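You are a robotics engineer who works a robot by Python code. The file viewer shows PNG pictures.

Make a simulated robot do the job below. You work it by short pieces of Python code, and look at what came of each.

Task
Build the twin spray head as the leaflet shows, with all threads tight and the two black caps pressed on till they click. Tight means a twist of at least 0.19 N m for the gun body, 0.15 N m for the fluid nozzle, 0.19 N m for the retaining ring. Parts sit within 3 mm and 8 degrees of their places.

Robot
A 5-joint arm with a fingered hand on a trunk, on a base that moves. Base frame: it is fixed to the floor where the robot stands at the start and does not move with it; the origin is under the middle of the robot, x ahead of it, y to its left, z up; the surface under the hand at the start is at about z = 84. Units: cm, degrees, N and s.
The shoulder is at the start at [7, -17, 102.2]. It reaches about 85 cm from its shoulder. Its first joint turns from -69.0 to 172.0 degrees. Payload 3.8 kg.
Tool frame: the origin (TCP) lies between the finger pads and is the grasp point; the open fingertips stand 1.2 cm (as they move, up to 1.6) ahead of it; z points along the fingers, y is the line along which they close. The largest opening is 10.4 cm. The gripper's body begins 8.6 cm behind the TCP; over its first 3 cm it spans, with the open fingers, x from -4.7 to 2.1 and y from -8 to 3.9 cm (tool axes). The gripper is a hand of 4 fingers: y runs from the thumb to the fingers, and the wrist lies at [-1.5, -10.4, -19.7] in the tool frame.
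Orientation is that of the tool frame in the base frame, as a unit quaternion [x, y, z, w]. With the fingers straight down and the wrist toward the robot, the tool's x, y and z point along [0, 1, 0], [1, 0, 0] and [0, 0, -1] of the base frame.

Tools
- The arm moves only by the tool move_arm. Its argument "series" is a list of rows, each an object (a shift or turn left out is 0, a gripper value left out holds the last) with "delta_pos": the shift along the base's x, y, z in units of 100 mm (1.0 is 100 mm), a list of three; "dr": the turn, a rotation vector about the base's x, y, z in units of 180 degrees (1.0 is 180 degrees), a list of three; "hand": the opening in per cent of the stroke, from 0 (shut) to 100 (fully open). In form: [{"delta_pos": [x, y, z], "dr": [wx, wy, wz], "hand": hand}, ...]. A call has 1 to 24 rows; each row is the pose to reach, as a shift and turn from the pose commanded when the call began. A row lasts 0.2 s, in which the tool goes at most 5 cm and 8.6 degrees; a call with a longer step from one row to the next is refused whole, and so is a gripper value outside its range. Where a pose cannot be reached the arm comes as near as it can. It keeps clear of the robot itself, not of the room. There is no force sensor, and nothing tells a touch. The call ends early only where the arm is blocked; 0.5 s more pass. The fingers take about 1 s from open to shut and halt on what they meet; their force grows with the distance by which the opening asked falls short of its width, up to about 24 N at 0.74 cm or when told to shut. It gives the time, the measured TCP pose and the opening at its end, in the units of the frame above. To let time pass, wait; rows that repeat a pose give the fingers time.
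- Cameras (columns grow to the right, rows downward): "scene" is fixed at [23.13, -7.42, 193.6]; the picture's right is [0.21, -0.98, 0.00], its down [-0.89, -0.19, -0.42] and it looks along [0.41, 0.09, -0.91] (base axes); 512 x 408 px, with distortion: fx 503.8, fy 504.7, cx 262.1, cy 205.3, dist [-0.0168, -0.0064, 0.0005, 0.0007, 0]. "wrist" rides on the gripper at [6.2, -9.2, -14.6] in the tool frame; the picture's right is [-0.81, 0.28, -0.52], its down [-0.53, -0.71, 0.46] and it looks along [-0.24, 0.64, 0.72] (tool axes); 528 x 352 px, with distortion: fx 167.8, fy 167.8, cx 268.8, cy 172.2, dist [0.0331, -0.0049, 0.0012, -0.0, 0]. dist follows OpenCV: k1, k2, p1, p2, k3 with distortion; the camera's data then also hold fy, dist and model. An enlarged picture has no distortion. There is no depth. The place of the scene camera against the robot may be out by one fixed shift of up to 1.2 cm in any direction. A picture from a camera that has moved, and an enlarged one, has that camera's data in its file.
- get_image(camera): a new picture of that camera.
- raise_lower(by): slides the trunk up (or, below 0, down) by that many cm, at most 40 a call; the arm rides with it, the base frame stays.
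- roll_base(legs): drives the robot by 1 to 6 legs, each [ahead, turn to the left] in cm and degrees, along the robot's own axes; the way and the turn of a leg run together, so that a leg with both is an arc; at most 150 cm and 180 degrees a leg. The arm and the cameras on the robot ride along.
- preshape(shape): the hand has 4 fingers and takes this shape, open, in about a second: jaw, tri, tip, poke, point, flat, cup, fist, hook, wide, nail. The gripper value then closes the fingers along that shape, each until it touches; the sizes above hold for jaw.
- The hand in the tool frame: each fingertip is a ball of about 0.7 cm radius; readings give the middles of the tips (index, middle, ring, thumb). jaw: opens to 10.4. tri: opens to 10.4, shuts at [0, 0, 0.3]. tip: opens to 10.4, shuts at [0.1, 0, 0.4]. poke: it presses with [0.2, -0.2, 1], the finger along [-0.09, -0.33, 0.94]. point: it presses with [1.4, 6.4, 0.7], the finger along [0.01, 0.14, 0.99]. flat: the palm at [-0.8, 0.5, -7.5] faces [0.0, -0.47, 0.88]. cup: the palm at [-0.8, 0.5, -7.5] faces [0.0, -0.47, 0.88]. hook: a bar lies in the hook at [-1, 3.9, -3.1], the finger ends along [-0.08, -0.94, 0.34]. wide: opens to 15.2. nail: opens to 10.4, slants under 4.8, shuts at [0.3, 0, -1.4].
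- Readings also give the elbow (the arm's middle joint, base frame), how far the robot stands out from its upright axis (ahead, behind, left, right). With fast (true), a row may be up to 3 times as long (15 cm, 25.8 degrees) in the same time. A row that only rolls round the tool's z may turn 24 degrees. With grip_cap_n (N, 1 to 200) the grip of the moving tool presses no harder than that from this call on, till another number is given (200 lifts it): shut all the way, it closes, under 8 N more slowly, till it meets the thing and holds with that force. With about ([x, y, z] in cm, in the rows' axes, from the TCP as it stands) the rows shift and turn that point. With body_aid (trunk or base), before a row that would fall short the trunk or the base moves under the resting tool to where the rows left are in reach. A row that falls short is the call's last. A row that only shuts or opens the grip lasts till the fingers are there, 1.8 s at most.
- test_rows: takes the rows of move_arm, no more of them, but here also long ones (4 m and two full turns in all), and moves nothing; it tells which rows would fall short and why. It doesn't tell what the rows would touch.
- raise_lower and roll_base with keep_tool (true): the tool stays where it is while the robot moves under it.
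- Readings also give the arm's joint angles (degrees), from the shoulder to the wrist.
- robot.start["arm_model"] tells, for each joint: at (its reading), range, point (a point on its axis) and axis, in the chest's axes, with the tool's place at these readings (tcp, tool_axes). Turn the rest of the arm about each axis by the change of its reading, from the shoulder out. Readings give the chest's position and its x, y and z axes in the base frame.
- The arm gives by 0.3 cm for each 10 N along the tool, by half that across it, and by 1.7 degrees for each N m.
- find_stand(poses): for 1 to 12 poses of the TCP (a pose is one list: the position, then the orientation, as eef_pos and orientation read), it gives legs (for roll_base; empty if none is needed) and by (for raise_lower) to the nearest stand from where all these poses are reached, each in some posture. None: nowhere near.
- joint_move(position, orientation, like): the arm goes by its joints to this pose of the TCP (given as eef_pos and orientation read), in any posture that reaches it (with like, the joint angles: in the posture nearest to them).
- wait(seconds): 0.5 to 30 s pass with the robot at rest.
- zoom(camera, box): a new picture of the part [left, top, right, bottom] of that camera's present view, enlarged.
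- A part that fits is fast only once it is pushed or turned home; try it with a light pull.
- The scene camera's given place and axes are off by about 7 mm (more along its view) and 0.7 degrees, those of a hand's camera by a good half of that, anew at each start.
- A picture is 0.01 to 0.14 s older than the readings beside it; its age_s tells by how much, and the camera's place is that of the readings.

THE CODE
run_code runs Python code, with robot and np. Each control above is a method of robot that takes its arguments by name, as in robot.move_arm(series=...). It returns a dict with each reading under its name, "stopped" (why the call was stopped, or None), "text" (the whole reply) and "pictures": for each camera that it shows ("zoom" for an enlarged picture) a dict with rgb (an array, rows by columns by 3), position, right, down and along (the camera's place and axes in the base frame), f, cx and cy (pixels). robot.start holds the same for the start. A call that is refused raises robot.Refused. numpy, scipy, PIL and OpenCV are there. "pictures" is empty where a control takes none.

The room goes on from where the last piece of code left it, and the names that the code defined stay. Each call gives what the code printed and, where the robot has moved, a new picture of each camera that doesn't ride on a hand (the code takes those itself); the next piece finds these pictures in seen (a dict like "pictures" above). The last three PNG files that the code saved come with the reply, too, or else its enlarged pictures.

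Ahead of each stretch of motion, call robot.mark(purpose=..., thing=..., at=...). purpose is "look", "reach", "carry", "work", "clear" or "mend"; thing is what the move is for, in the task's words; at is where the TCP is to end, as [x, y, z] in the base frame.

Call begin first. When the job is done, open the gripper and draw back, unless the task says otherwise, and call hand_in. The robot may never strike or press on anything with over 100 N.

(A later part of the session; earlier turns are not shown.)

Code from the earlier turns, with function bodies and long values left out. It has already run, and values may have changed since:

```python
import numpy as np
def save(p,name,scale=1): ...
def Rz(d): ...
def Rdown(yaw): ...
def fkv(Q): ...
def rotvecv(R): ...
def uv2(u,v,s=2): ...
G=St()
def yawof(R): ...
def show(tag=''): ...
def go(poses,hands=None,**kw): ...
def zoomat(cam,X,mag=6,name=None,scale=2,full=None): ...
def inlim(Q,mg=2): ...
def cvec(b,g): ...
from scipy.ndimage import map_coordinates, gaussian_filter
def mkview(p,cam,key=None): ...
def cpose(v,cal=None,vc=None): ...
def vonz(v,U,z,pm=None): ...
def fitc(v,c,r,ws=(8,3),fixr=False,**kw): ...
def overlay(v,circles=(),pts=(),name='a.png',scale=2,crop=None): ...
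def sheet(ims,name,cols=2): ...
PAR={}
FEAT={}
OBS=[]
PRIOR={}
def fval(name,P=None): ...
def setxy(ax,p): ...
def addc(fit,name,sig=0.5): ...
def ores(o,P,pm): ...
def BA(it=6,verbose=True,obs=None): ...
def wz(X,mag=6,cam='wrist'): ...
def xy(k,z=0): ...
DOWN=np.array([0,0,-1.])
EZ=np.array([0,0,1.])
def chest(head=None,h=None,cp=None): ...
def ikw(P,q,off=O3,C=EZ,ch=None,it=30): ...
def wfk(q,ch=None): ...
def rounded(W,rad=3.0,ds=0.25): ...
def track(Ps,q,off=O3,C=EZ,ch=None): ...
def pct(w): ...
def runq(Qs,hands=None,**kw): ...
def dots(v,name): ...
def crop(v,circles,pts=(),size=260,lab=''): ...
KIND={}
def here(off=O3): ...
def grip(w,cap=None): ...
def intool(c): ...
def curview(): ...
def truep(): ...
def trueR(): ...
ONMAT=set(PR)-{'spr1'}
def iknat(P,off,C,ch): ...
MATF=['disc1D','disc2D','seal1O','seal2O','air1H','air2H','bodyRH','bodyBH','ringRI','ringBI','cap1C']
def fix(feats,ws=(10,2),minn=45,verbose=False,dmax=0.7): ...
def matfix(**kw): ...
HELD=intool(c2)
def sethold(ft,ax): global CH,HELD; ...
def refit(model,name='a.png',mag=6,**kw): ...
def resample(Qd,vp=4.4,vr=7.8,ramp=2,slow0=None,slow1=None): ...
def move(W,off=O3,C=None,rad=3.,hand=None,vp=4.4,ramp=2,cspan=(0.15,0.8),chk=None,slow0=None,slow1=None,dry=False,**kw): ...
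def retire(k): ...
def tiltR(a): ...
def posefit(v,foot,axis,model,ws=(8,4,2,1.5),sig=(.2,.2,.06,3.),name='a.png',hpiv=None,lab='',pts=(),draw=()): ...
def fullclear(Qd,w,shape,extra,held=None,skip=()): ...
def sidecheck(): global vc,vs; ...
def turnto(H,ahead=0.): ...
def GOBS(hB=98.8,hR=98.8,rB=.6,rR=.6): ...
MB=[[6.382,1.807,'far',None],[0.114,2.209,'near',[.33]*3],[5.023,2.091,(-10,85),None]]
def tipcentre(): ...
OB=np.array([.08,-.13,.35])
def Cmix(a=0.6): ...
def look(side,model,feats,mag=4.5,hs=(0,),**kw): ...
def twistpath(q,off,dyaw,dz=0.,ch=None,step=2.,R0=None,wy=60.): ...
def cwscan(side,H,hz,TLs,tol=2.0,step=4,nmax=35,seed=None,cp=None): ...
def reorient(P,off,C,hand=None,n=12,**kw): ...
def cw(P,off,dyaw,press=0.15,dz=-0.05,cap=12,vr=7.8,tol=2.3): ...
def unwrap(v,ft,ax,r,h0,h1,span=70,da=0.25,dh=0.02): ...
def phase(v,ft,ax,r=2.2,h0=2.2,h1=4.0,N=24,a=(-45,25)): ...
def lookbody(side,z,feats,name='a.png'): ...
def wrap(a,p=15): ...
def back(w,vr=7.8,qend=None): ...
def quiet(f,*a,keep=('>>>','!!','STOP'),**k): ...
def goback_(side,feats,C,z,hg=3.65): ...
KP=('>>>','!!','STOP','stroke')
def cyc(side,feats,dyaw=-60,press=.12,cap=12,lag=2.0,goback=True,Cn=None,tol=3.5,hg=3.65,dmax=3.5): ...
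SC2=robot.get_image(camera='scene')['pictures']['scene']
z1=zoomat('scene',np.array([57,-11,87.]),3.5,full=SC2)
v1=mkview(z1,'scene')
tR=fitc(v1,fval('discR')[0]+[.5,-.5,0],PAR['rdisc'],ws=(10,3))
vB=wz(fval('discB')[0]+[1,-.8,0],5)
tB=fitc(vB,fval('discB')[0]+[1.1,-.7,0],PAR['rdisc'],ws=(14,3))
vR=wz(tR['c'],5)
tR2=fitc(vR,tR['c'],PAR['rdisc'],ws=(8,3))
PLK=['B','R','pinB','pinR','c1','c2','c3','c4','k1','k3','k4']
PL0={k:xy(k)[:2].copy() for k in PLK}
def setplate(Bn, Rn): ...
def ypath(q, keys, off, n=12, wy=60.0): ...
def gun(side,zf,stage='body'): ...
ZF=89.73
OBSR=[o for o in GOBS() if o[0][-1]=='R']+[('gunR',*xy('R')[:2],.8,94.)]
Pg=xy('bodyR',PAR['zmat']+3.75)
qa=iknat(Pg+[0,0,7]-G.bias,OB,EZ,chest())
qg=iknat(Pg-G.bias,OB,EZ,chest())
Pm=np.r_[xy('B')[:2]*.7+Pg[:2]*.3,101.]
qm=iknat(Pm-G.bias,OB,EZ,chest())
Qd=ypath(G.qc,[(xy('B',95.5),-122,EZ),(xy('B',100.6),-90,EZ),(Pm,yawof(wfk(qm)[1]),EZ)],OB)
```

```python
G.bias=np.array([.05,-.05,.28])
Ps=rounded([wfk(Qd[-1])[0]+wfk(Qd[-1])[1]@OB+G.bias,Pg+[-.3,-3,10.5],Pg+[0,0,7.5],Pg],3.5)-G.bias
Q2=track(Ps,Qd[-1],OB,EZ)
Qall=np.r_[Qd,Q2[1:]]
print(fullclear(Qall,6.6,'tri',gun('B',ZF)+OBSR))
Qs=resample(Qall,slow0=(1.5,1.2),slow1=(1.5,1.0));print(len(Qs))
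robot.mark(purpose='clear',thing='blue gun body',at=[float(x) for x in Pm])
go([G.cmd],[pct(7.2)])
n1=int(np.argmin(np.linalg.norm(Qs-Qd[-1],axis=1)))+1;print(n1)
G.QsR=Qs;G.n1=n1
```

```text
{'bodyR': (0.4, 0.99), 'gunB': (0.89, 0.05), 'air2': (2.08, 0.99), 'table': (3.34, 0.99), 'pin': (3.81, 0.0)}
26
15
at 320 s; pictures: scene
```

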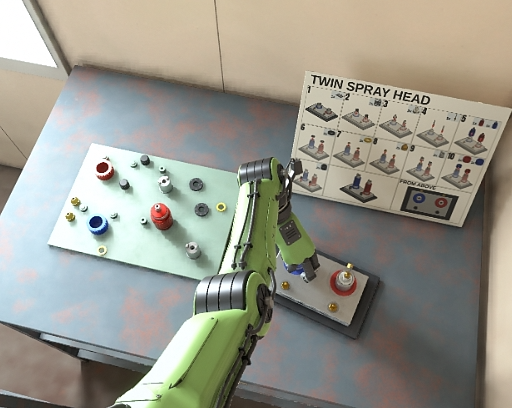

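```python
v=wz(xy('B',94),4);ft,ax=posefit(v,xy('B',ZF),EZ,MB,ws=(12,6,2,1.5),name='b.png',sig=(.2,.2,.05,1.5));print(ft-xy('B'))
runq(resample(Qd,slow0=(1.5,1.2)),None);show()
SC2=robot.get_image(camera='scene')['pictures']['scene']
def scdisc(side,full,guess=None,ws=(8,3)):
    c=fval('disc'+side)[0] if guess is None else guess
    v=mkview(zoomat('scene',c,6,full=full),'scene');t=fitc(v,c,PAR['rdisc'],ws=ws,fixr=True);return t
tt=[scdisc(s,SC2) for s in 'BR']
for t,s in zip(tt,'BR'): print(s,t['c']-fval('disc'+s)[0],t['n'],t['rms'])
print([(o['f'],round(o['rms'],2),np.round(ores(o,PAR,cpose(o['v'])).mean(),2)) for o in OBS if o['v']['cam']=='scene' and o['f'][:4]=='disc'])
sheet([crop(t['v'],[(t['c'],t['r'])],[t['E']]) for t in tt],'a.png',2)
save(curview(),'c.png',2)
```

```text
moved [ 0.114 -0.089 -0.001] piv [ 0.027  0.052 -0.005] axis [-0.023  0.037  0.999] tilt 2.5 inliers [19, 11, 16] []
[ 0.114 -0.089 89.729]
 t=323.7 p=[ 61.93   2.79 101.39] yaw=-24.1 z=[-0.002 -0.004 -1.   ] open=7.01 q=[  2.2  30.5  97.8 -78.4  57.2] chest=[  1.075  16.67  148.272] head=28.44 | meas-fk [-0.051 -0.085  0.086] [-0.04 -0.02  0.  ] | meas-cmd [-0.001 -0.058  0.292] [-0.22  0.13  0.01]
B [-0.048 -0.03   0.   ] 68 0.1719343808932274
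R [-0.015 -0.035  0.   ] 77 0.1673198555067288
[('discB@B_old120', 0.29, np.float64(-0.02)), ('discR@R_old120', 0.25, np.float64(0.04)), ('disc1T@disc1_old49', 0.22, np.float64(-0.21)), ('disc2T', 0.3, np.float64(0.02)), ('disc1D@disc1_old49', 0.08, np.float64(0.02)), ('disc2D', 0.14, np.float64(0.04)), ('disc1D', 0.17, np.float64(0.02))]
at 324 s; pictures: scene, b.png, a.png, c.png
```

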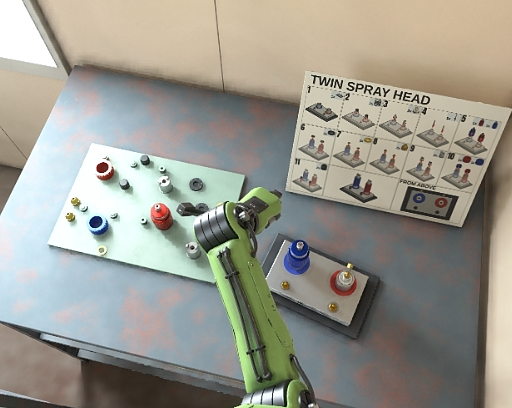

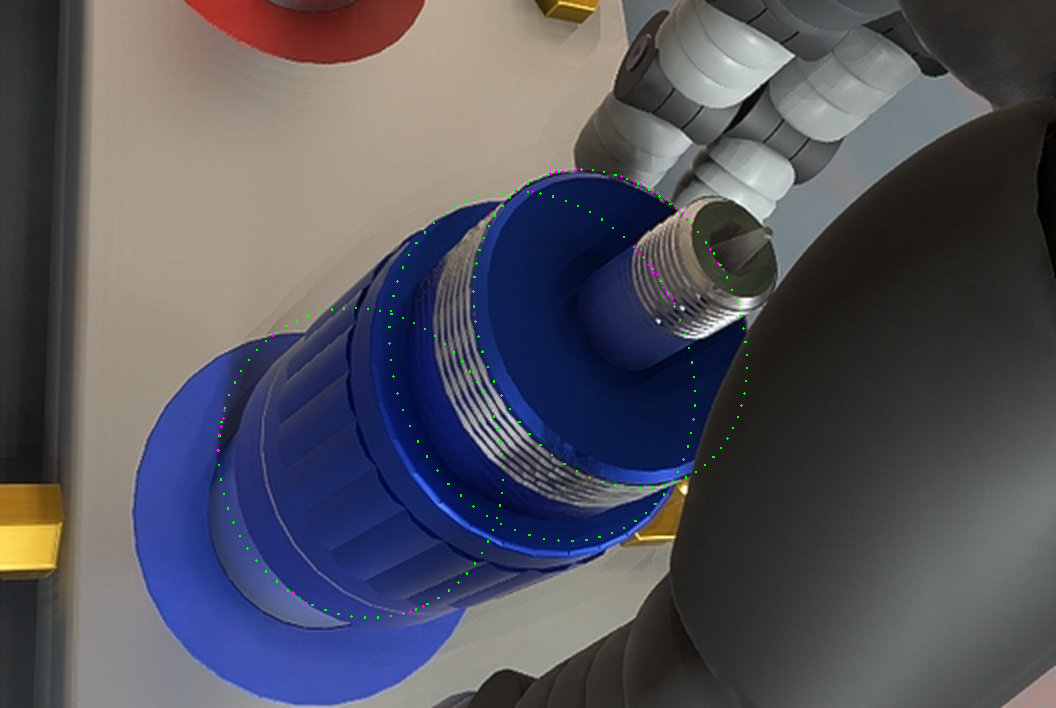

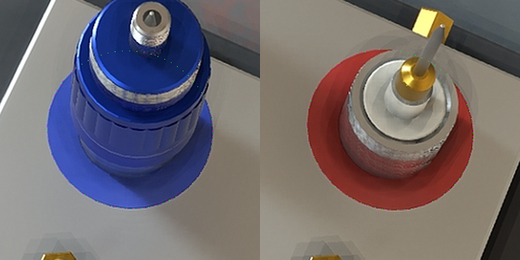

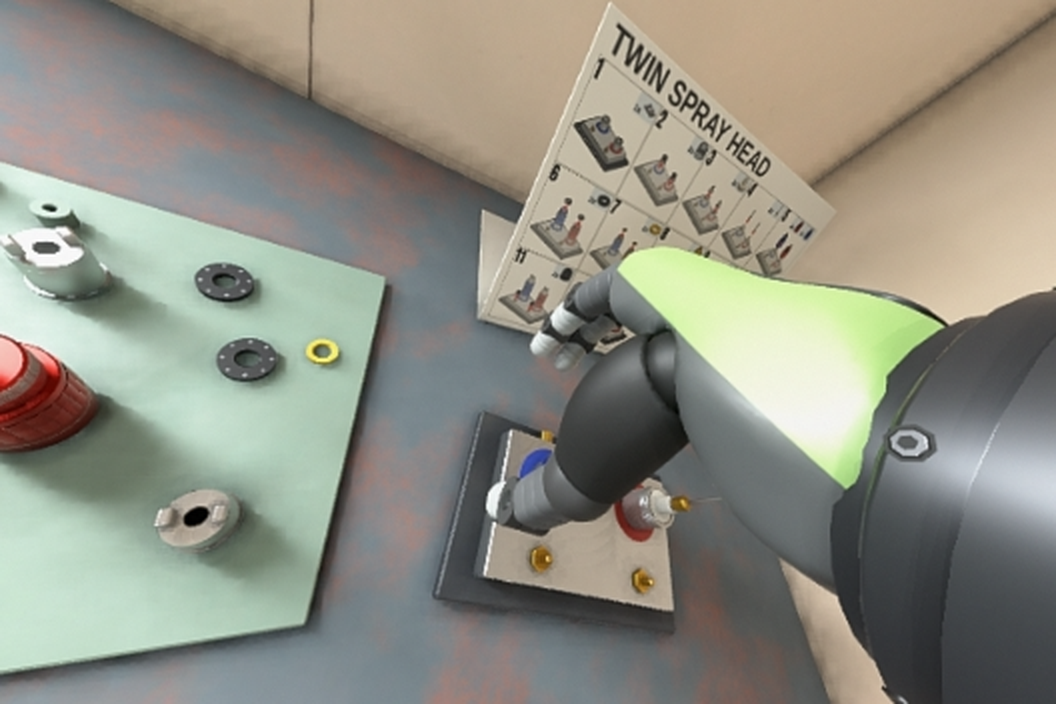

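```python
def scplate():
    full=robot.get_image(camera='scene')['pictures']['scene'];tt=[scdisc(s,full) for s in 'BR']
    for t,s in zip(tt,'BR'): print(s,None if t is None else ((t['c']-fval('disc'+s)[0]).round(3),t['n'],round(t['rms'],2)))
    return tt
setplate(tt[0]['c'],tt[1]['c'])
retire('disc2')
fix(['disc1D','seal1O','air1H','air2H','disc2D'],verbose=True)
t=dots(mkview(zoomat('scene',fval('disc2D')[0],6,full=SC2),'scene'),'disc2D')
if t: print(t['c']-fval('disc2D')[0],t['n'],t['rms']);addc(t,'disc2D',.3);BA(3,False);MATF.append('disc2D')
print(xy('disc2'))
robot.mark(purpose='reach',thing='red gun body',at=[float(x) for x in Pg+[0,0,.35]])
G.bias=np.array([.05,-.05,.28])
move([Pg+[-.3,-3,10.5],Pg+[0,0,7.5],Pg],OB,C=EZ,rad=3.5,hand=pct(6.4),slow1=(2.0,1.0),chk=(6.4,'tri',(),()))
show()
matfix()
fR=xy('bodyR',PAR['zmat']);v=wz(fR+[0,0,3.5],4.5);ft,ax=posefit(v,fR,EZ,MB,sig=(.2,.2,.02,.5));print(intool(ft+ax*3.75))
```

```text
plate turned -3.11 B [60.63 -6.64] R [ 57.99 -17.32] len err -0.004 axis -103.9
  disc1D [-0.01 -0.06] 0.001 8 0.07 ok
  seal1O [-0.   -0.05] -0.0 88 0.11 ok
  air1H [ 0.   -0.05] -0.001 80 0.19 ok
  air2H [-0.   -0.08] -0.002 90 0.12 ok
  disc2D [-0.05 -0.03] 0.002 8 0.26 ok
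fix [('disc1D', 0.2), ('seal1O', 0.2), ('air1H', 0.2), ('air2H', 0.2), ('disc2D', 0.3)] no []
bias [ 0.066 -0.074  0.239] rot [-0.19  0.3  -0.1 ] q-qc [ 0.32 -0.01  0.1  -0.56 -0.3 ] vc [-0.    0.03  0.03]
[-0.004  0.009  0.   ] 8 0.07552395969322659
[75.812 20.437  0.   ]
path clearance (0.3947516164715663, 'bodyR')
 t=326.4 p=[65.14 25.42 88.9 ] yaw=18.8 z=[-0.     0.003 -1.   ] open=6.37 q=[ 23.8   5.9  51.4 -38.6   9.2] chest=[  1.06   16.663 148.27 ] head=28.44 | meas-fk [ 0.029 -0.058  0.048] [0.02 0.04 0.12] | meas-cmd [0.088 0.025 0.336] [ 0.16  0.03 -0.02]
fix [('seal2O', 0.2), ('ringRI', 0.3), ('ringBI', 0.2), ('cap1C', 0.5)] no ['air1H']
bias [0.076 0.073 0.334] rot [ 0.04 -0.07 -0.14] q-qc [-0.06 -0.01  0.7  -0.58  0.19] vc [ 0.05 -0.07  0.08]
 moved [0.011 0.005 0.001] piv [ 0.023 -0.012  0.001] axis [ 0.003 -0.004  1.   ] tilt 0.3 inliers [18, 47, 18] []
[-0.045 -0.18   0.402]
at 326 s; pictures: scene, a.png
```

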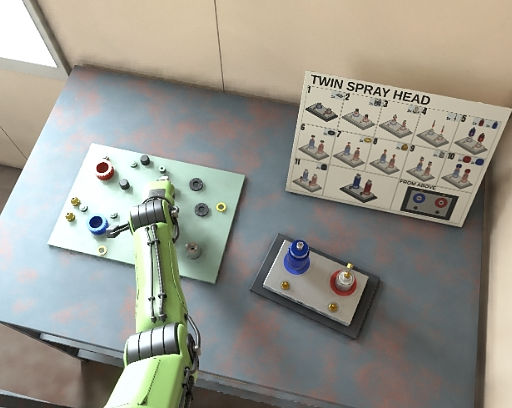

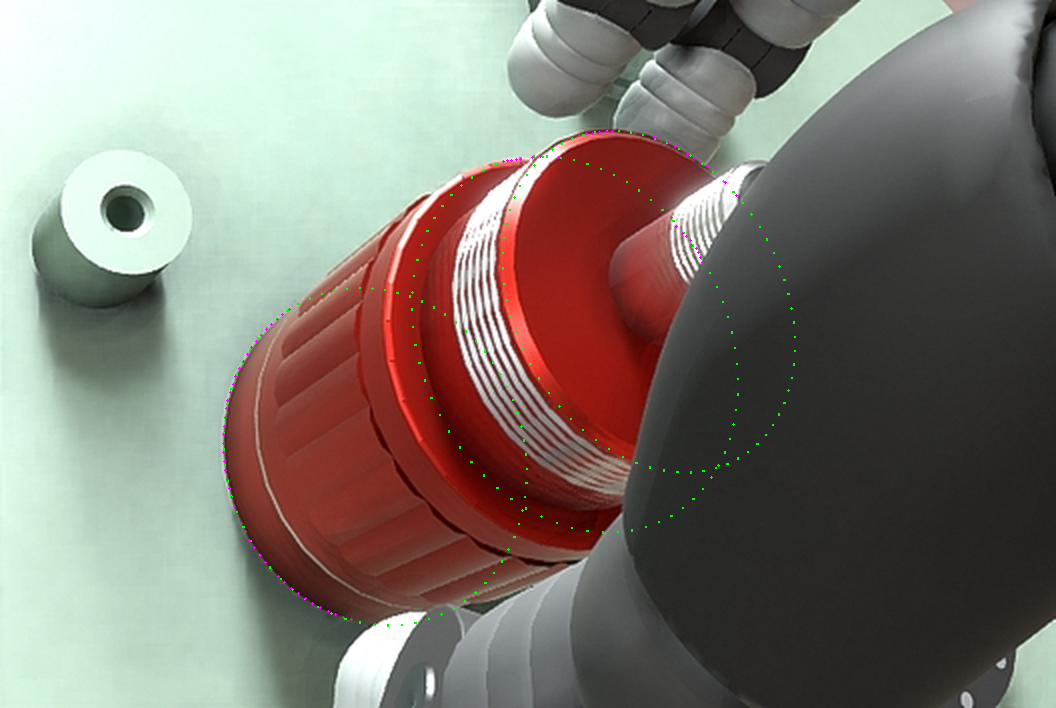

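```python
grip(0,12)
v=wz(fR+[0,0,3.5],4.5);ft,ax=posefit(v,truep()+trueR()@[.08,-.12,4.12],EZ,MB);sethold(ft,ax)
seedB=np.array([0,34,85,-72,76.])
TLs=[(b/2,g) for b in range(-6,16,1) for g in range(0,9,2)]
for H in (17,18,19,20,21,22,23):
    o=cwscan('R',H,54.5,TLs,tol=3,step=2,nmax=60,seed=seedB)
    ch=chest(H);q,e=ikw(xy('R',99.7),[3,37,96,-102,92.],HELD,EZ,ch)
    print(H,[(int(x[0]),tuple(map(float,x[1])),x[2]) for x in sorted(o,key=lambda x:-x[0])[:3]],'top',q.round(0),round(e,3),round(yawof(wfk(q,ch)[1])))
```

```text
opening 3.78 [[0.88, 2.39, 0.36], [-0.9, 2.38, 0.34], [-2.54, -0.7, -5.96], [-0.01, -2.9, 0.32]]
 moved [-0.018 -0.084  0.009] piv [-0.017 -0.091  0.009] axis [ 0.    -0.002  1.   ] tilt 0.1 inliers [18, 49, 16] []
HELD [ 0.006 -0.164  4.111] CH [0.002 0.001 1.   ]
17 [(82, (6.0, 0.0), -69), (82, (6.5, 4.0), -62), (80, (6.5, 0.0), -72)] top [  8.  37.  90. -94.  81.] 0.0 -68
18 [(82, (5.0, 0.0), -68), (80, (5.5, 0.0), -71), (80, (5.5, 2.0), -67)] top [  8.  37.  89. -96.  86.] 0.0 -73
19 [(82, (4.0, 0.0), -67), (80, (4.5, 0.0), -70), (80, (4.5, 2.0), -66)] top [   9.   38.   87. -100.   91.] 0.0 -79
20 [(80, (3.0, 0.0), -66), (80, (3.5, 2.0), -66), (80, (3.5, 4.0), -61)] top [  11.   38.   84. -104.   97.] 0.0 -87
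21 [(80, (2.0, 0.0), -65), (80, (2.0, 2.0), -62), (78, (2.5, 0.0), -69)] top [  18.   36.   75. -112.  110.] 0.0 -106
22 [(80, (1.0, 0.0), -64), (80, (1.0, 2.0), -61), (78, (1.5, 0.0), -68)] top [   9.   39.   88. -107.   97.] 1.339 -85
23 [(80, (0.0, 0.0), -63), (80, (0.0, 2.0), -60), (78, (0.5, 0.0), -67)] top [  23.   35.   69. -121.  122.] 1.96 -122
at 328 s; pictures: scene, a.png
```

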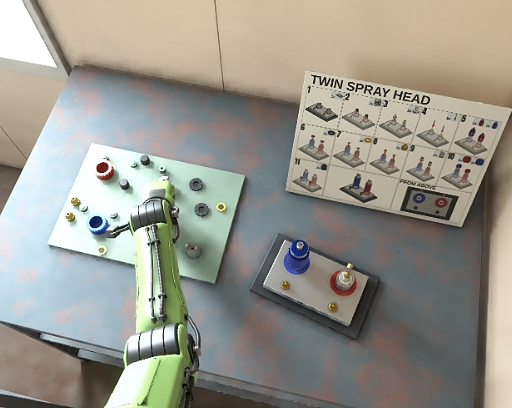

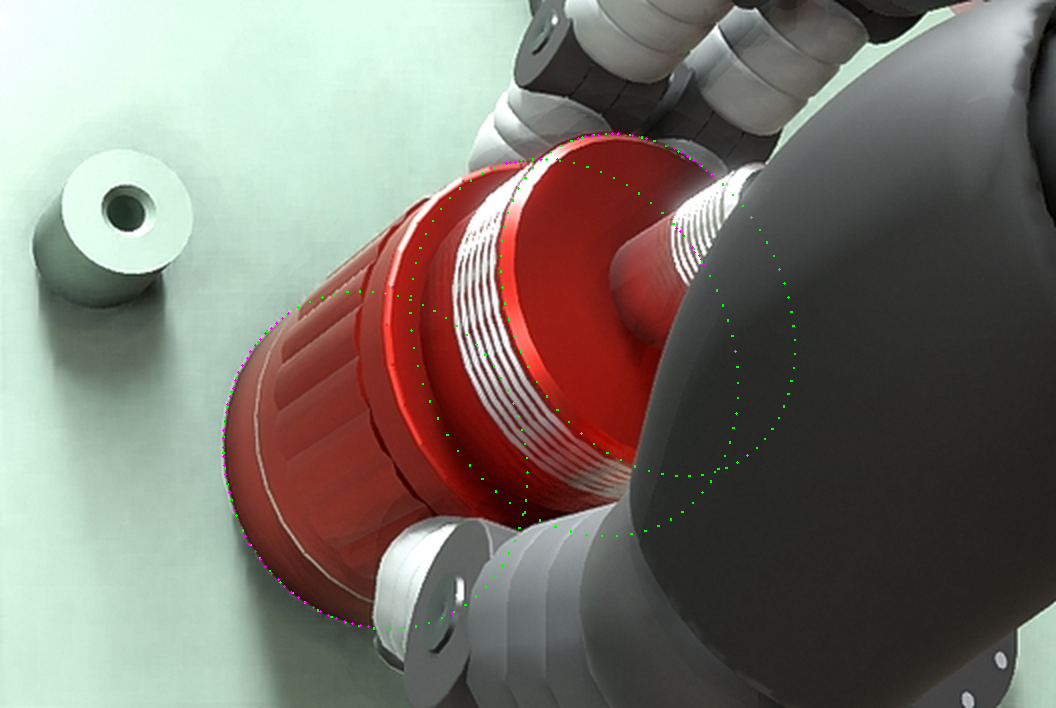

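```python
retire('bodyR'); ONMAT.discard('bodyR')
HR=19.3
def prerot(P,H):
    c=np.r_[G.cp[:2],0];return c+Rz(G.head-H)@(np.array(P)-c)
p0=here(HELD);T=prerot(xy('R',100.2),HR);print(T)
W=[p0+[0,0,7],np.r_[p0[:2]*.55+T[:2]*.45,100.3],T]
move(W,HELD,rad=5,dry=True,slow0=(0.6,0.8))
print(fullclear(G.dense,3.7,'tri',gun('B',ZF)+OBSR,held=[(0.6,.6),(2.2,2.2),(4,2.2)]))
robot.mark(purpose='carry',thing='red gun body',at=[float(x) for x in xy('R',94.3)])
move(W,HELD,rad=5,slow0=(0.6,0.8));show()
print(G.p[2]-HELD[2])
ft,ax=refit(MB,mag=4.5);print(ft)
if ft[2]>99.7:
    turnto(HR);show()
    ft,ax=look('R',MB,['discB','discR'],hs=(0,5.5))
    save(G.full,'b.png',2)
```

```text
[ 62.669  -7.843 100.2  ]
{'table': (0.3, 0.0), 'holder': (1.63, 0.0), 'gunB': (1.64, 0.97), 'air2': (3.34, 0.0)}
 t=332.8 p=[ 62.78  -8.05 104.17] yaw=-73.3 z=[-0.     0.002 -1.   ] open=3.7 q=[  10.7   37.6   86.3 -102.    92.9] chest=[  1.093  16.637 148.274] head=28.45 | meas-fk [-0.025 -0.011  0.015] [ 0.05 -0.09  0.07] | meas-cmd [0.146 0.025 0.193] [0.11 0.02 0.03]
100.05919928563917
 moved [-0.011  0.02  -0.023] piv [ 0.031  0.075 -0.023] axis [0.011 0.011 1.   ] tilt 0.9 inliers [18, 20, 14] []
HELD [ 0.001 -0.187  4.134] CH [-0.012  0.012  1.   ]
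[ 62.789  -8.014 100.048]
base [  1.26   16.78  148.287] 19.46 t 334.0 q-qc [ 0.48 -0.12 -0.07 -0.4  -0.2 ]
 t=334.0 p=[ 58.37 -17.14 104.23] yaw=-82.4 z=[ 0.  0. -1.] open=3.67 q=[  10.7   37.5   86.5 -102.2   93. ] chest=[  1.26   16.78  148.287] head=19.46 | meas-fk [ 0.039 -0.052  0.04 ] [-0.18 -0.07  0.  ] | meas-cmd [0.184 0.116 0.233] [ 0.  -0.  -0.1]
fix [('discB', 0.2), ('discR', 0.2)] no []
bias [0.073 0.092 0.254] rot [ 0.13  0.06 -0.15] q-qc [ 0.48 -0.12 -0.07 -0.4  -0.2 ] vc [-0.02 -0.02 -0.01]
 moved [ 0.067 -0.047 -0.02 ] piv [ 0.026 -0.036 -0.02 ] axis [0.001 0.014 1.   ] tilt 0.8 inliers [19, 34, 12] []
HELD [ 0.061 -0.132  4.153] CH [-0.002  0.016  1.   ]
h 0 off [  0.307   0.308 100.098]
h 5.5 off [  0.313   0.384 105.597]
at 334 s; pictures: scene, a.png, b.png
```

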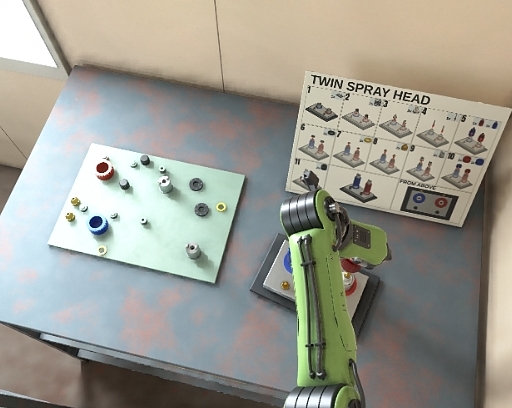

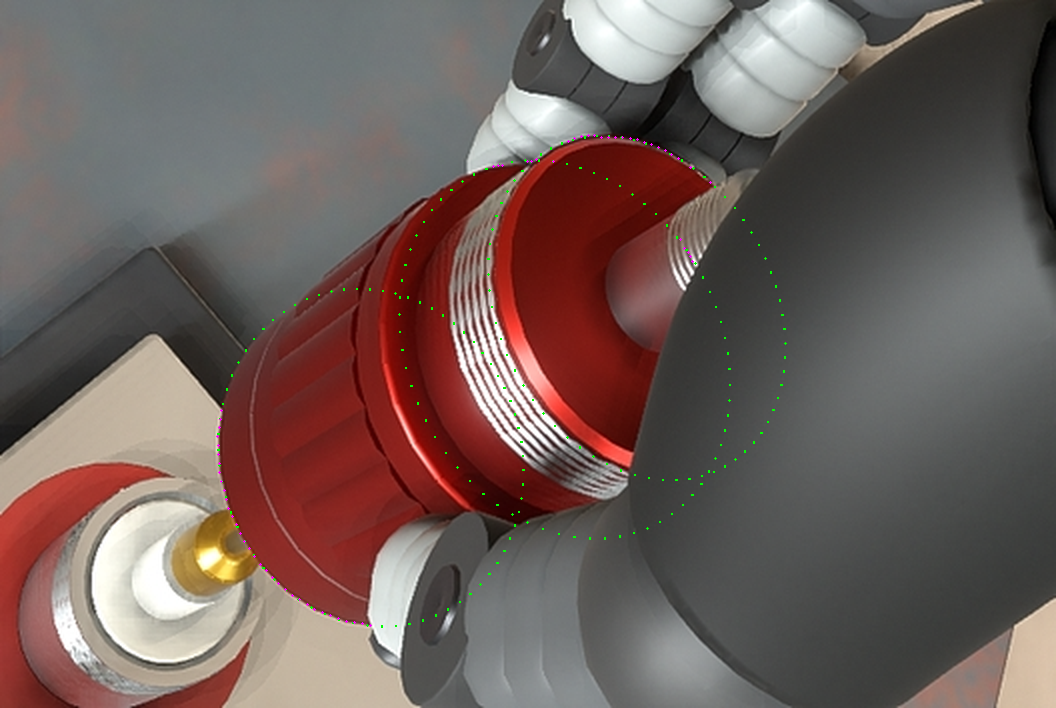

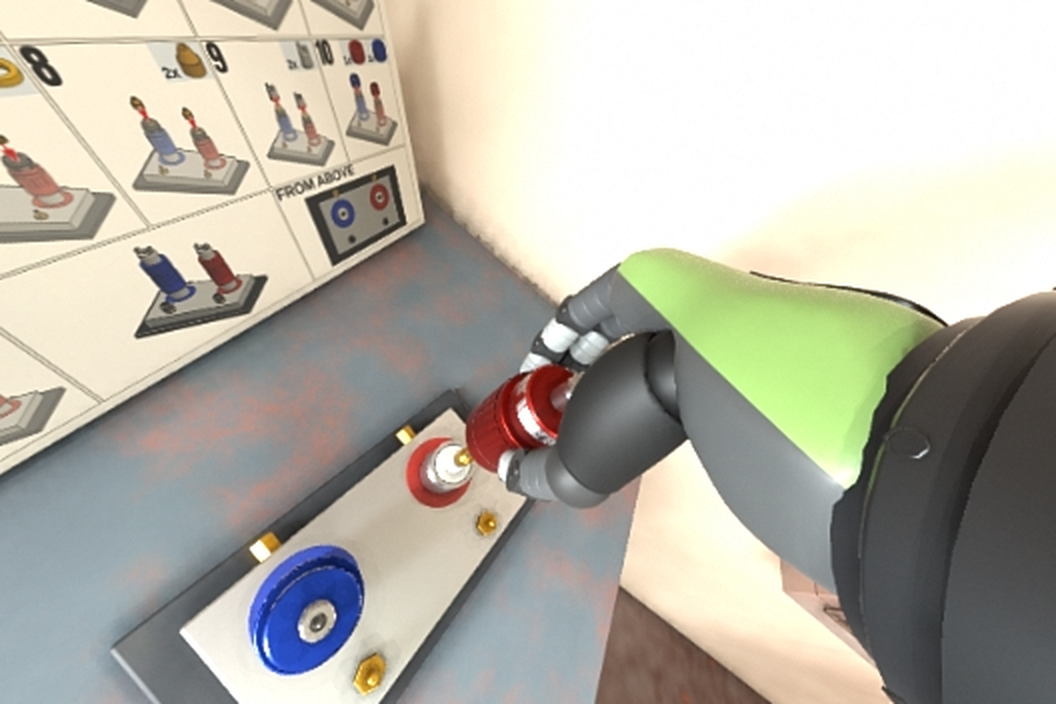

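```python
G.bias=np.array([.12,-.02,.26])
move([xy('R',98.9),xy('R',94.4)],HELD,C=Cmix(.5),vp=1.3,rad=.5,cspan=(0,.5))
show()
ft,ax=look('R',MB,['discB','discR'],hs=(0,5.5))
```

```text
t=336.7 p=[ 58.   -17.43  98.5 ] yaw=-67.3 z=[-0.    0.01 -1.  ] open=3.67 q=[  4.2  36.5  83.1 -84.5  85.1] chest=[  1.175  16.65  148.296] head=19.48 | meas-fk [0.048 0.072 0.043] [ 0.13 -0.02  0.15] | meas-cmd [0.129 0.048 0.208] [ 0.19 -0.07  0.08]
fix [('discR', 0.2)] no ['discB']
bias [ 0.076 -0.009  0.2  ] rot [ 0.11  0.02 -0.01] q-qc [ 0.32 -0.04 -0.01 -0.24 -0.07] vc [ 0.04 -0.01 -0.05]
 moved [ 0.004  0.006 -0.029] piv [-0.03  -0.054 -0.029] axis [-0.011 -0.009  1.   ] tilt 0.8 inliers [17, 49, 15] []
HELD [ 0.068 -0.135  4.183] CH [0.012 0.005 1.   ]
h 0 off [-0.039  0.024 94.312]
h 5.5 off [-0.102 -0.024 99.811]
at 337 s; pictures: scene, a.png
```

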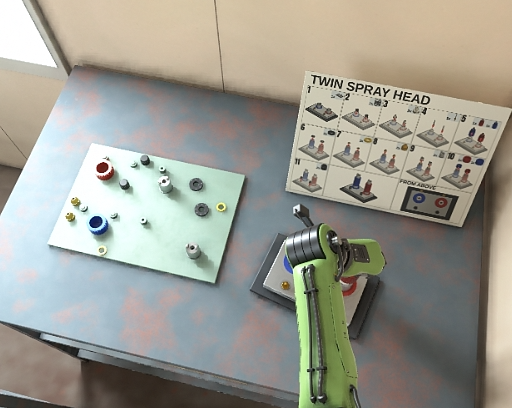

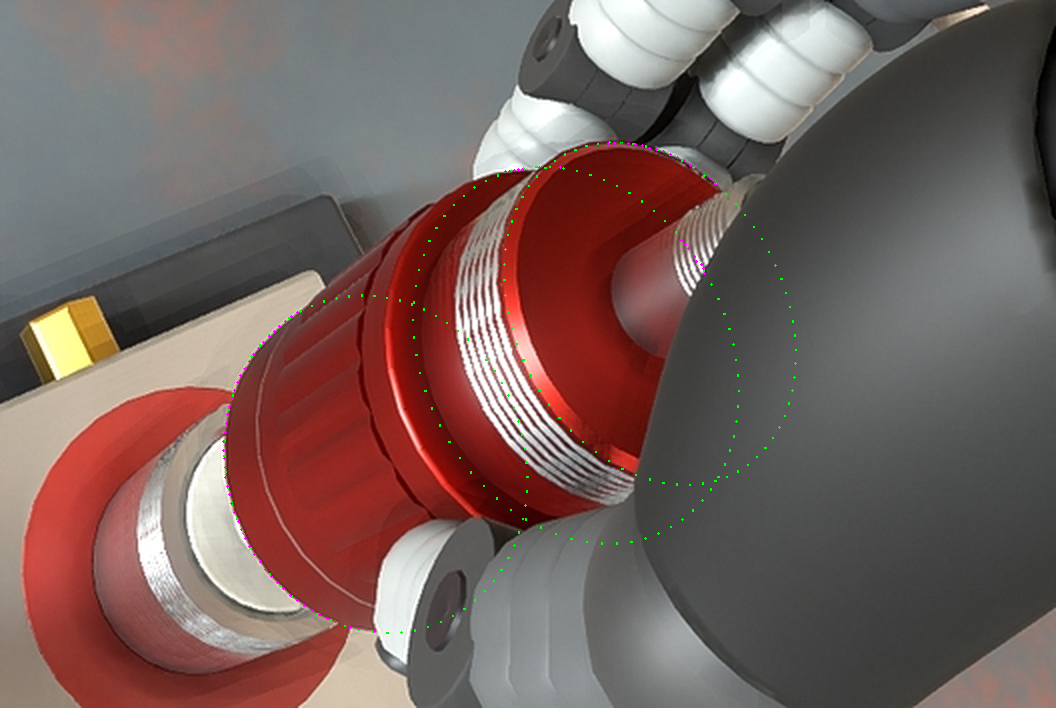

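```python
move([xy('R',93.7),xy('R',91.2)],HELD,C=Cmix(.4),vp=0.6,rad=.3,cspan=(0,.5))
ft,ax=look('R',MB,['discR'],hs=(0,5.5))
if np.linalg.norm((ft-xy('R'))[:2])<0.13 and ft[2]<91.45:
    move([xy('R',90.9),xy('R',90.12)],HELD,vp=0.35,rad=.1)
    show()
    ft,ax=look('R',MB,['discR'],hs=(0,5.5))
```

```text
fix [('discR', 0.2)] no []
bias [ 0.021 -0.026  0.236] rot [-0.05 -0.03 -0.28] q-qc [ 0.15  0.11  0.25 -0.56  0.03] vc [ 0.08 -0.07  0.02]
 moved [-0.019 -0.033 -0.007] piv [-0.027 -0.039 -0.007] axis [-0.009 -0.006  1.   ] tilt 0.6 inliers [18, 33, 15] []
HELD [ 0.034 -0.118  4.189] CH [0.015 0.005 1.   ]
h 0 off [-0.068 -0.056 91.229]
h 5.5 off [-0.117 -0.086 96.728]
 t=340.4 p=[ 58.06 -17.46  94.47] yaw=-52.7 z=[-0.008 -0.003 -1.   ] open=3.58 q=[  1.3  35.4  78.1 -68.7  74.5] chest=[  1.115  16.605 148.295] head=19.49 | meas-fk [-0.099  0.006  0.031] [-0.09  0.12 -0.14] | meas-cmd [ 0.022 -0.043  0.397] [-0.25  0.07 -0.46]
fix [('discR', 0.3)] no []
bias [ 0.009 -0.037  0.389] rot [-0.15 -0.02 -0.39] q-qc [ 0.21  0.19  0.38 -0.73  0.14] vc [-0.05 -0.07 -0.  ]
 moved [0.017 0.018 0.007] piv [ 0.026 -0.023  0.006] axis [-0.006 -0.015  1.   ] tilt 0.9 inliers [19, 32, 15] []
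HELD [ 0.058 -0.123  4.182] CH [ 0.019 -0.005  1.   ]
h 0 off [ 0.006 -0.007 90.279]
h 5.5 off [-0.029 -0.089 95.778]
at 340 s; pictures: scene, a.png
```

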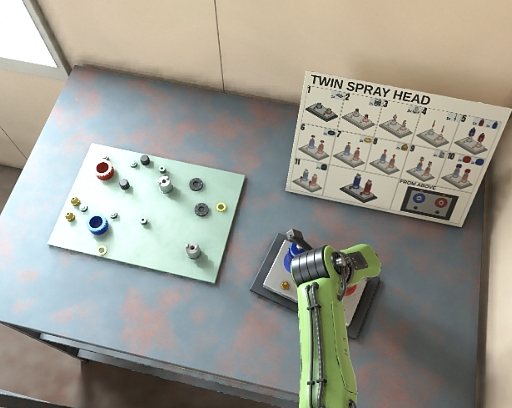

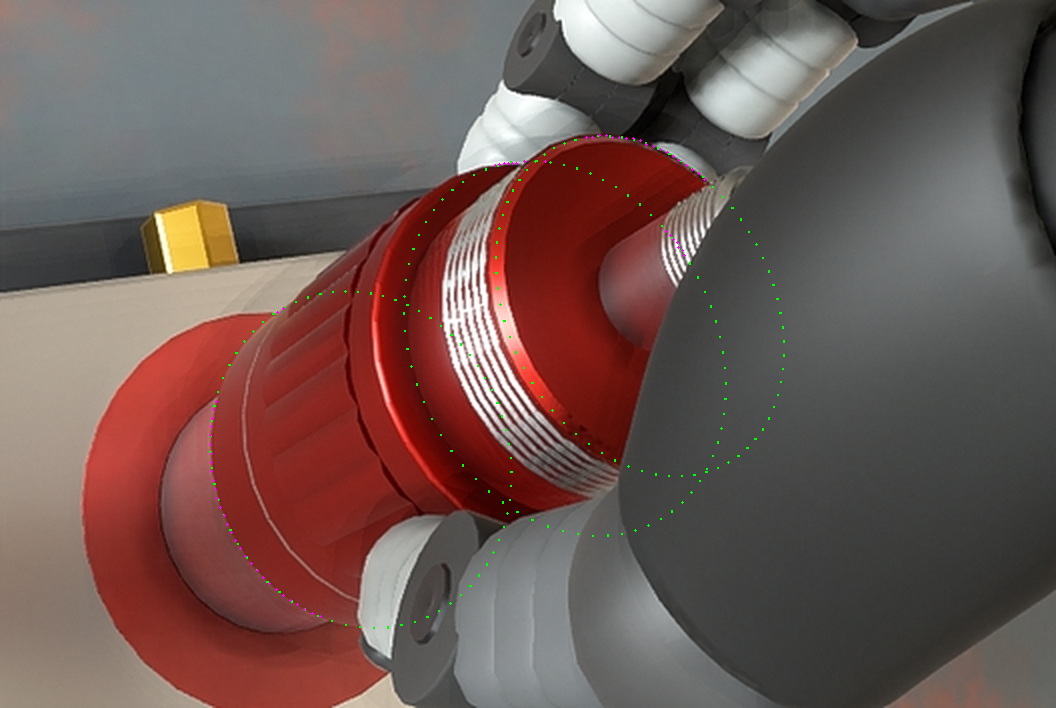

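```python
o=cwscan('R',G.head,54.3,TLs,tol=2,step=2,nmax=60,seed=seedB);print([(int(x[0]),tuple(map(float,x[1])),x[2]) for x in sorted(o,key=lambda x:-x[0])[:6]])
for b,g in((4.5,0),(4.5,2),(3.6,0),(3.8,1),(3.3,0)):
    q1,e=ikw(xy('R',93.7),seedB,OB,cvec(b,g));Qd,res=twistpath(q1,OB,-88)
    print(b,g,round(yawof(wfk(q1)[1])),res[::4].round(1),Qd[-1].round(0),len(Qd))
print(fullclear(Qd,6,'tri',gun('B',ZF)))
```

```text
[(74, (4.5, 0.0), -74), (74, (4.5, 2.0), -70), (72, (5.0, 0.0), -78), (72, (5.0, 2.0), -74), (72, (5.0, 4.0), -68), (72, (5.5, 6.0), -66)]
4.5 0 -75 [0.  0.8 1.4 1.6 1.6 1.3 0.8 0.2 0.1 0.9] [ 49.  29.   5. -83. 146.] 40
4.5 2 -71 [0.  0.9 1.4 1.7 1.7 1.5 1.  0.4 0.1 0.9 3.6] [ 50.  29.   4. -83. 143.] 41
3.6 0 -69 [0.  1.1 1.9 2.3 2.5 2.4 2.1 1.5 1.  0.8 2.1 5.1] [ 49.  29.   7. -85. 151.] 45
3.8 1 -68 [0.  1.  1.8 2.2 2.4 2.3 1.9 1.3 0.8 0.7 2.4 5.4] [ 49.  29.   6. -85. 150.] 45
3.3 0 -67 [0.  1.1 2.  2.5 2.8 2.8 2.5 2.  1.4 1.  1.9 4.6] [ 48.  29.   8. -85. 149.] 45
{'pin': (3.8, 0.98), 'gunB': (3.99, 0.42)}
at 340 s; pictures: none, as the robot has not moved
```

```python
robot.mark(purpose='work',thing='red gun body',at=[float(x) for x in xy('R',94.3)])
G.bias=np.array([.04,-.04,.24])
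go([G.cmd],[pct(5.8)])
reorient(xy('R',90.3+3.65),OB,cvec(3.7,1),n=30);show()
S=dict(tot=0.,z=90.3,b=np.array([.05,-.04,.25]))
ft,ax=lookbody('R',S['z'],['discR']);S['z']=float(ft[2]);S['ph']=float(phase(G.v,ft,ax)[0]);S['b']=(S['b']+G.bias)/2
ZR=[(0,S['z'])]
for dy in(-56,-71.5):
    ok=quiet(cyc,'R',['discR'],dyaw=dy,lag=2,press=.2,keep=KP);ZR.append((S['tot'],S['z']));print(G.tw[-1].round(0))
    if not ok: break
```

```text
t=343.7 p=[ 58.03 -17.4   94.21] yaw=-67.8 z=[-0.041  0.051 -0.998] open=5.77 q=[  7.3  33.6  72.6 -78.1  83.2] chest=[  1.137  16.582 148.281] head=19.49 | meas-fk [ 0.024  0.14  -0.036] [0.01 0.02 0.06] | meas-cmd [0.093 0.047 0.158] [-0.12  0.   -0.1 ]
fix [('discR', 0.2)] no []
bias [ 0.038 -0.021  0.2  ] rot [-0.11  0.02 -0.12] q-qc [ 0.07  0.14  0.18 -0.34  0.07] vc [-0.01  0.02  0.02]
 moved [-0.004 -0.001  0.02 ] piv [ 0.001 -0.008  0.02 ] axis [ 0.001 -0.002  1.   ] tilt 0.1 inliers [19, 31, 8] []
   foot [-0.004 -0.001 90.32 ] intool [ 0.07 -0.11  0.24] phase (np.float64(4.3), np.float64(0.48)) yaw -67.8
stroke -67.1 -> -123.1 res 2.5 1.6 rows 10
>>> expected -53.6 deviation 0.9 dphase 7.3 yaw lag -0.25 z 90.25 tips [ 0.86 -0.9  -0.16] q5 -0.09
>>> tot -53 z 90.311 ph 11.2 t 351
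[ 28.  29.  43. -94. 123.]
stroke -66.9 -> -138.4 res 2.6 0.8 rows 12
>>> expected -68.8 deviation 1.4 dphase -7.4 yaw lag -0.15 z 90.222 tips [ 0.91 -0.79 -0.12] q5 -0.3
>>> tot -120 z 90.313 ph 2.7 t 358
[ 39.  29.  25. -92. 134.]
at 358 s; pictures: scene, b.png, a.png
```

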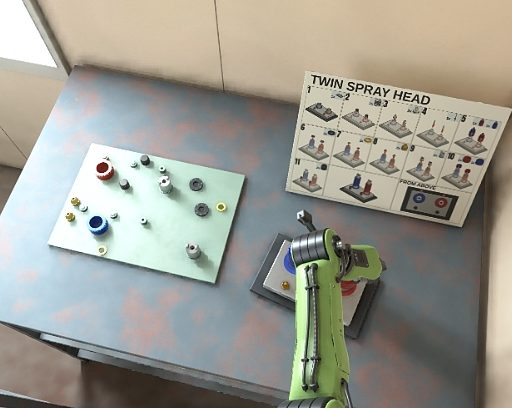

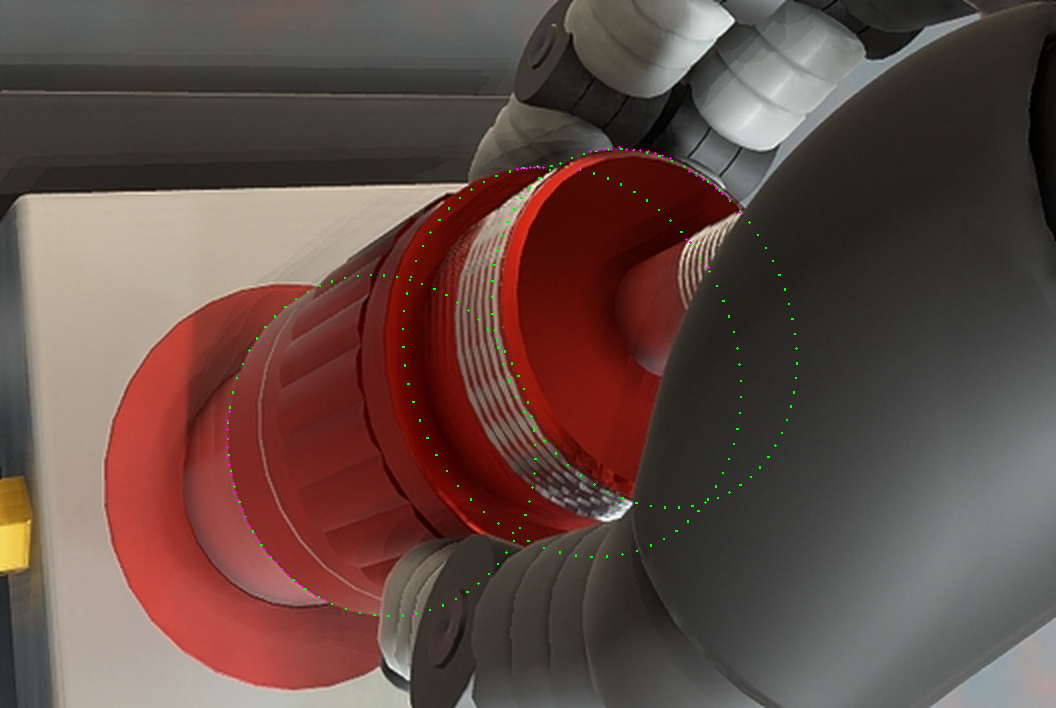

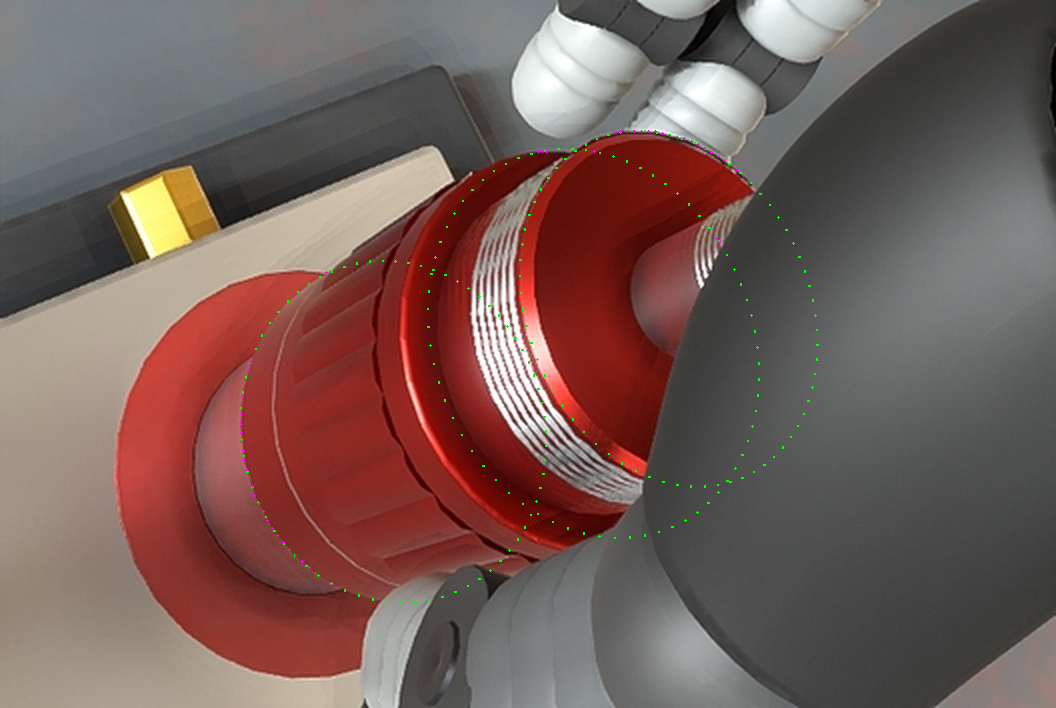

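```python
KP=('>>>','!!','STOP')
for i in range(6):
    ok=quiet(cyc,'R',['discR'],dyaw=-72,lag=2.5,keep=KP);ZR.append((S['tot'],S['z']))
    if not ok: break
print(np.array(ZR).round(3).tolist())
```

```text
>>> expected -69.3 deviation 1.5 dphase 7.2 yaw lag -0.04 z 90.203 tips [ 0.89 -0.93  0.04] q5 -0.44
>>> tot -188 z 90.242 ph 9.1 t 365
>>> expected -68.9 deviation -0.1 dphase 6.0 yaw lag -0.10 z 90.17 tips [ 0.96 -0.93 -0.1 ] q5 -0.24
>>> tot -257 z 90.198 ph 14.8 t 372
>>> expected -69.3 deviation -1.0 dphase 4.7 yaw lag -0.32 z 90.144 tips [ 0.91 -0.96 -0.04] q5 -0.22
>>> tot -327 z 90.171 ph 4.2 t 380
>>> expected -68.9 deviation 4.4 dphase -4.5 yaw lag -0.08 z 90.187 tips [ 0.92 -0.86 -0.14] q5 -0.28
[[0.0, 90.32], [-52.7, 90.311], [-120.1, 90.313], [-187.9, 90.242], [-256.9, 90.198], [-327.2, 90.171], [-391.7, 90.171]]
at 384 s; pictures: scene, a.png, b.png
```

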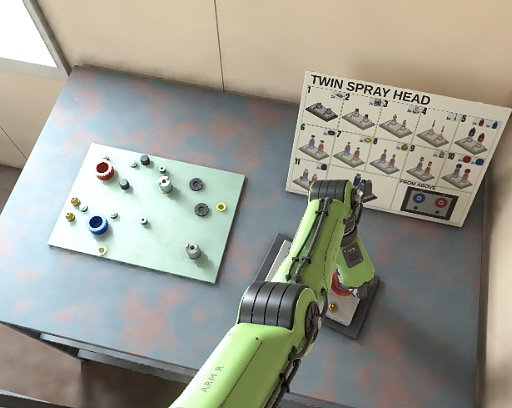

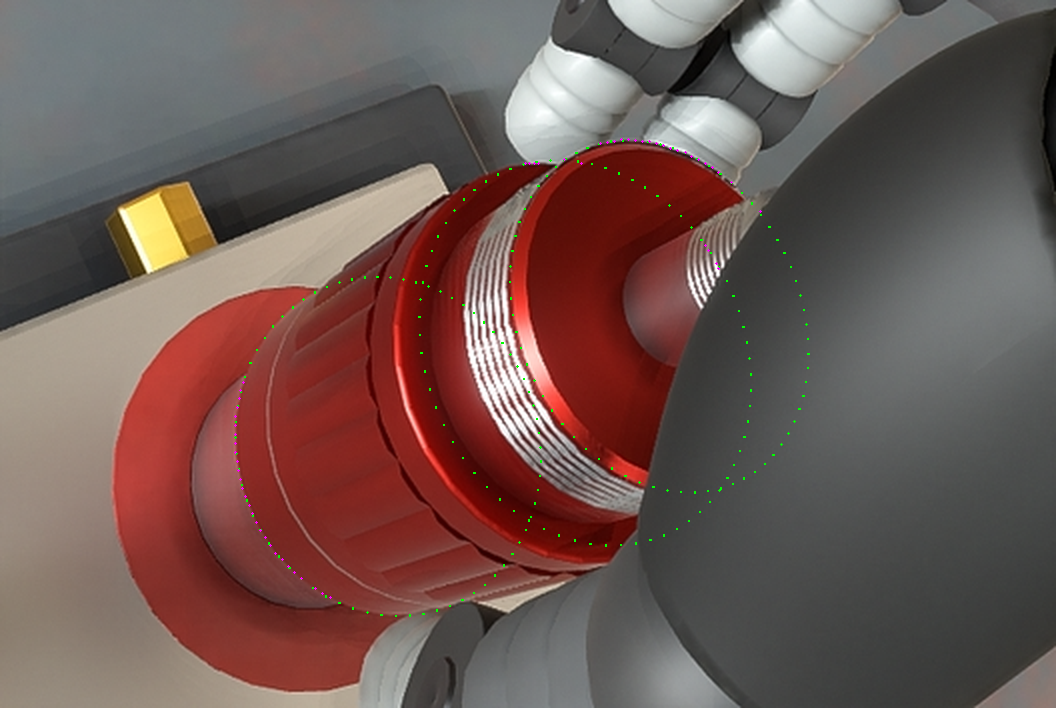

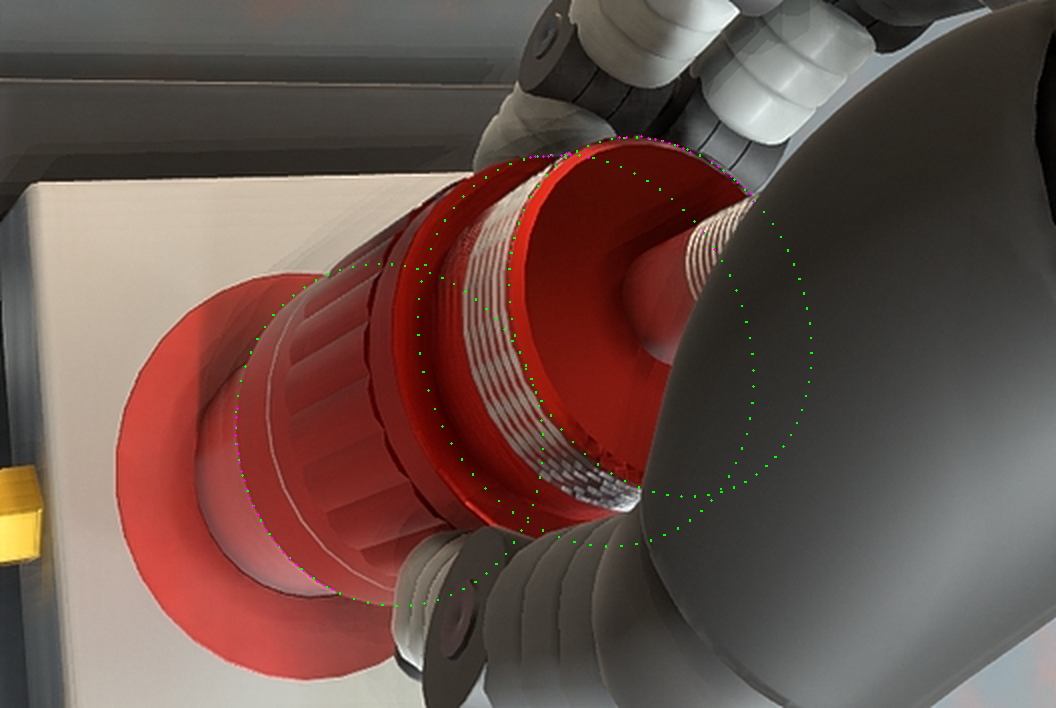

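```python
quiet(goback_,'R',['discR'],S['C'],90.15);ZR[-1]=(S['tot'],S['z'])
for i in range(7):
    ok=quiet(cyc,'R',['discR'],dyaw=-72,lag=3,dmax=5.5,keep=KP+("no ['disc",));ZR.append((S['tot'],S['z']))
    if not ok: break
print(np.array(ZR).round(3).tolist())
```

```text
>>> tot -392 z 90.162 ph 12.3 t 387
>>> expected -68.3 deviation -0.7 dphase 6.0 yaw lag 0.05 z 90.132 tips [ 0.88 -0.78 -0.05] q5 -0.26
>>> tot -461 z 90.115 ph 3.4 t 395
>>> expected -68.8 deviation 0.1 dphase 6.3 yaw lag -0.12 z 90.069 tips [ 0.79 -0.94 -0.11] q5 -0.29
>>> tot -529 z 90.129 ph 9.3 t 402
>>> expected -69.1 deviation 0.1 dphase 6.0 yaw lag -0.16 z 90.069 tips [ 0.93 -0.83 -0.17] q5 -0.02
>>> tot -598 z 90.051 ph 0.1 t 410
>>> expected -68.9 deviation 0.2 dphase 6.3 yaw lag 0.05 z 90.043 tips [ 0.84 -0.77  0.02] q5 -0.3
>>> tot -667 z 90.023 ph 6.3 t 418
>>> expected -68.4 deviation 1.2 dphase -7.2 yaw lag -0.17 z 89.932 tips [ 0.82 -0.89 -0.17] q5 -0.18
>>> tot -734 z 90.030 ph 13.3 t 425
>>> expected -68.7 deviation 0.8 dphase 7.1 yaw lag -0.05 z 89.967 tips [ 1.   -0.88  0.04] q5 -0.12
>>> tot -802 z 89.972 ph 4.7 t 433
>>> expected -68.7 deviation 0.5 dphase 6.8 yaw lag -0.15 z 89.9 tips [ 0.88 -0.88 -0.15] q5 0.26
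>>> tot -870 z 89.957 ph 10.9 t 441
[[0.0, 90.32], [-52.7, 90.311], [-120.1, 90.313], [-187.9, 90.242], [-256.9, 90.198], [-327.2, 90.171], [-391.7, 90.162], [-460.7, 90.115], [-529.4, 90.129], [-598.4, 90.051], [-667.1, 90.023], [-734.3, 90.03], [-802.2, 89.972], [-870.4, 89.957]]
at 441 s; pictures: scene, b.png, a.png
```

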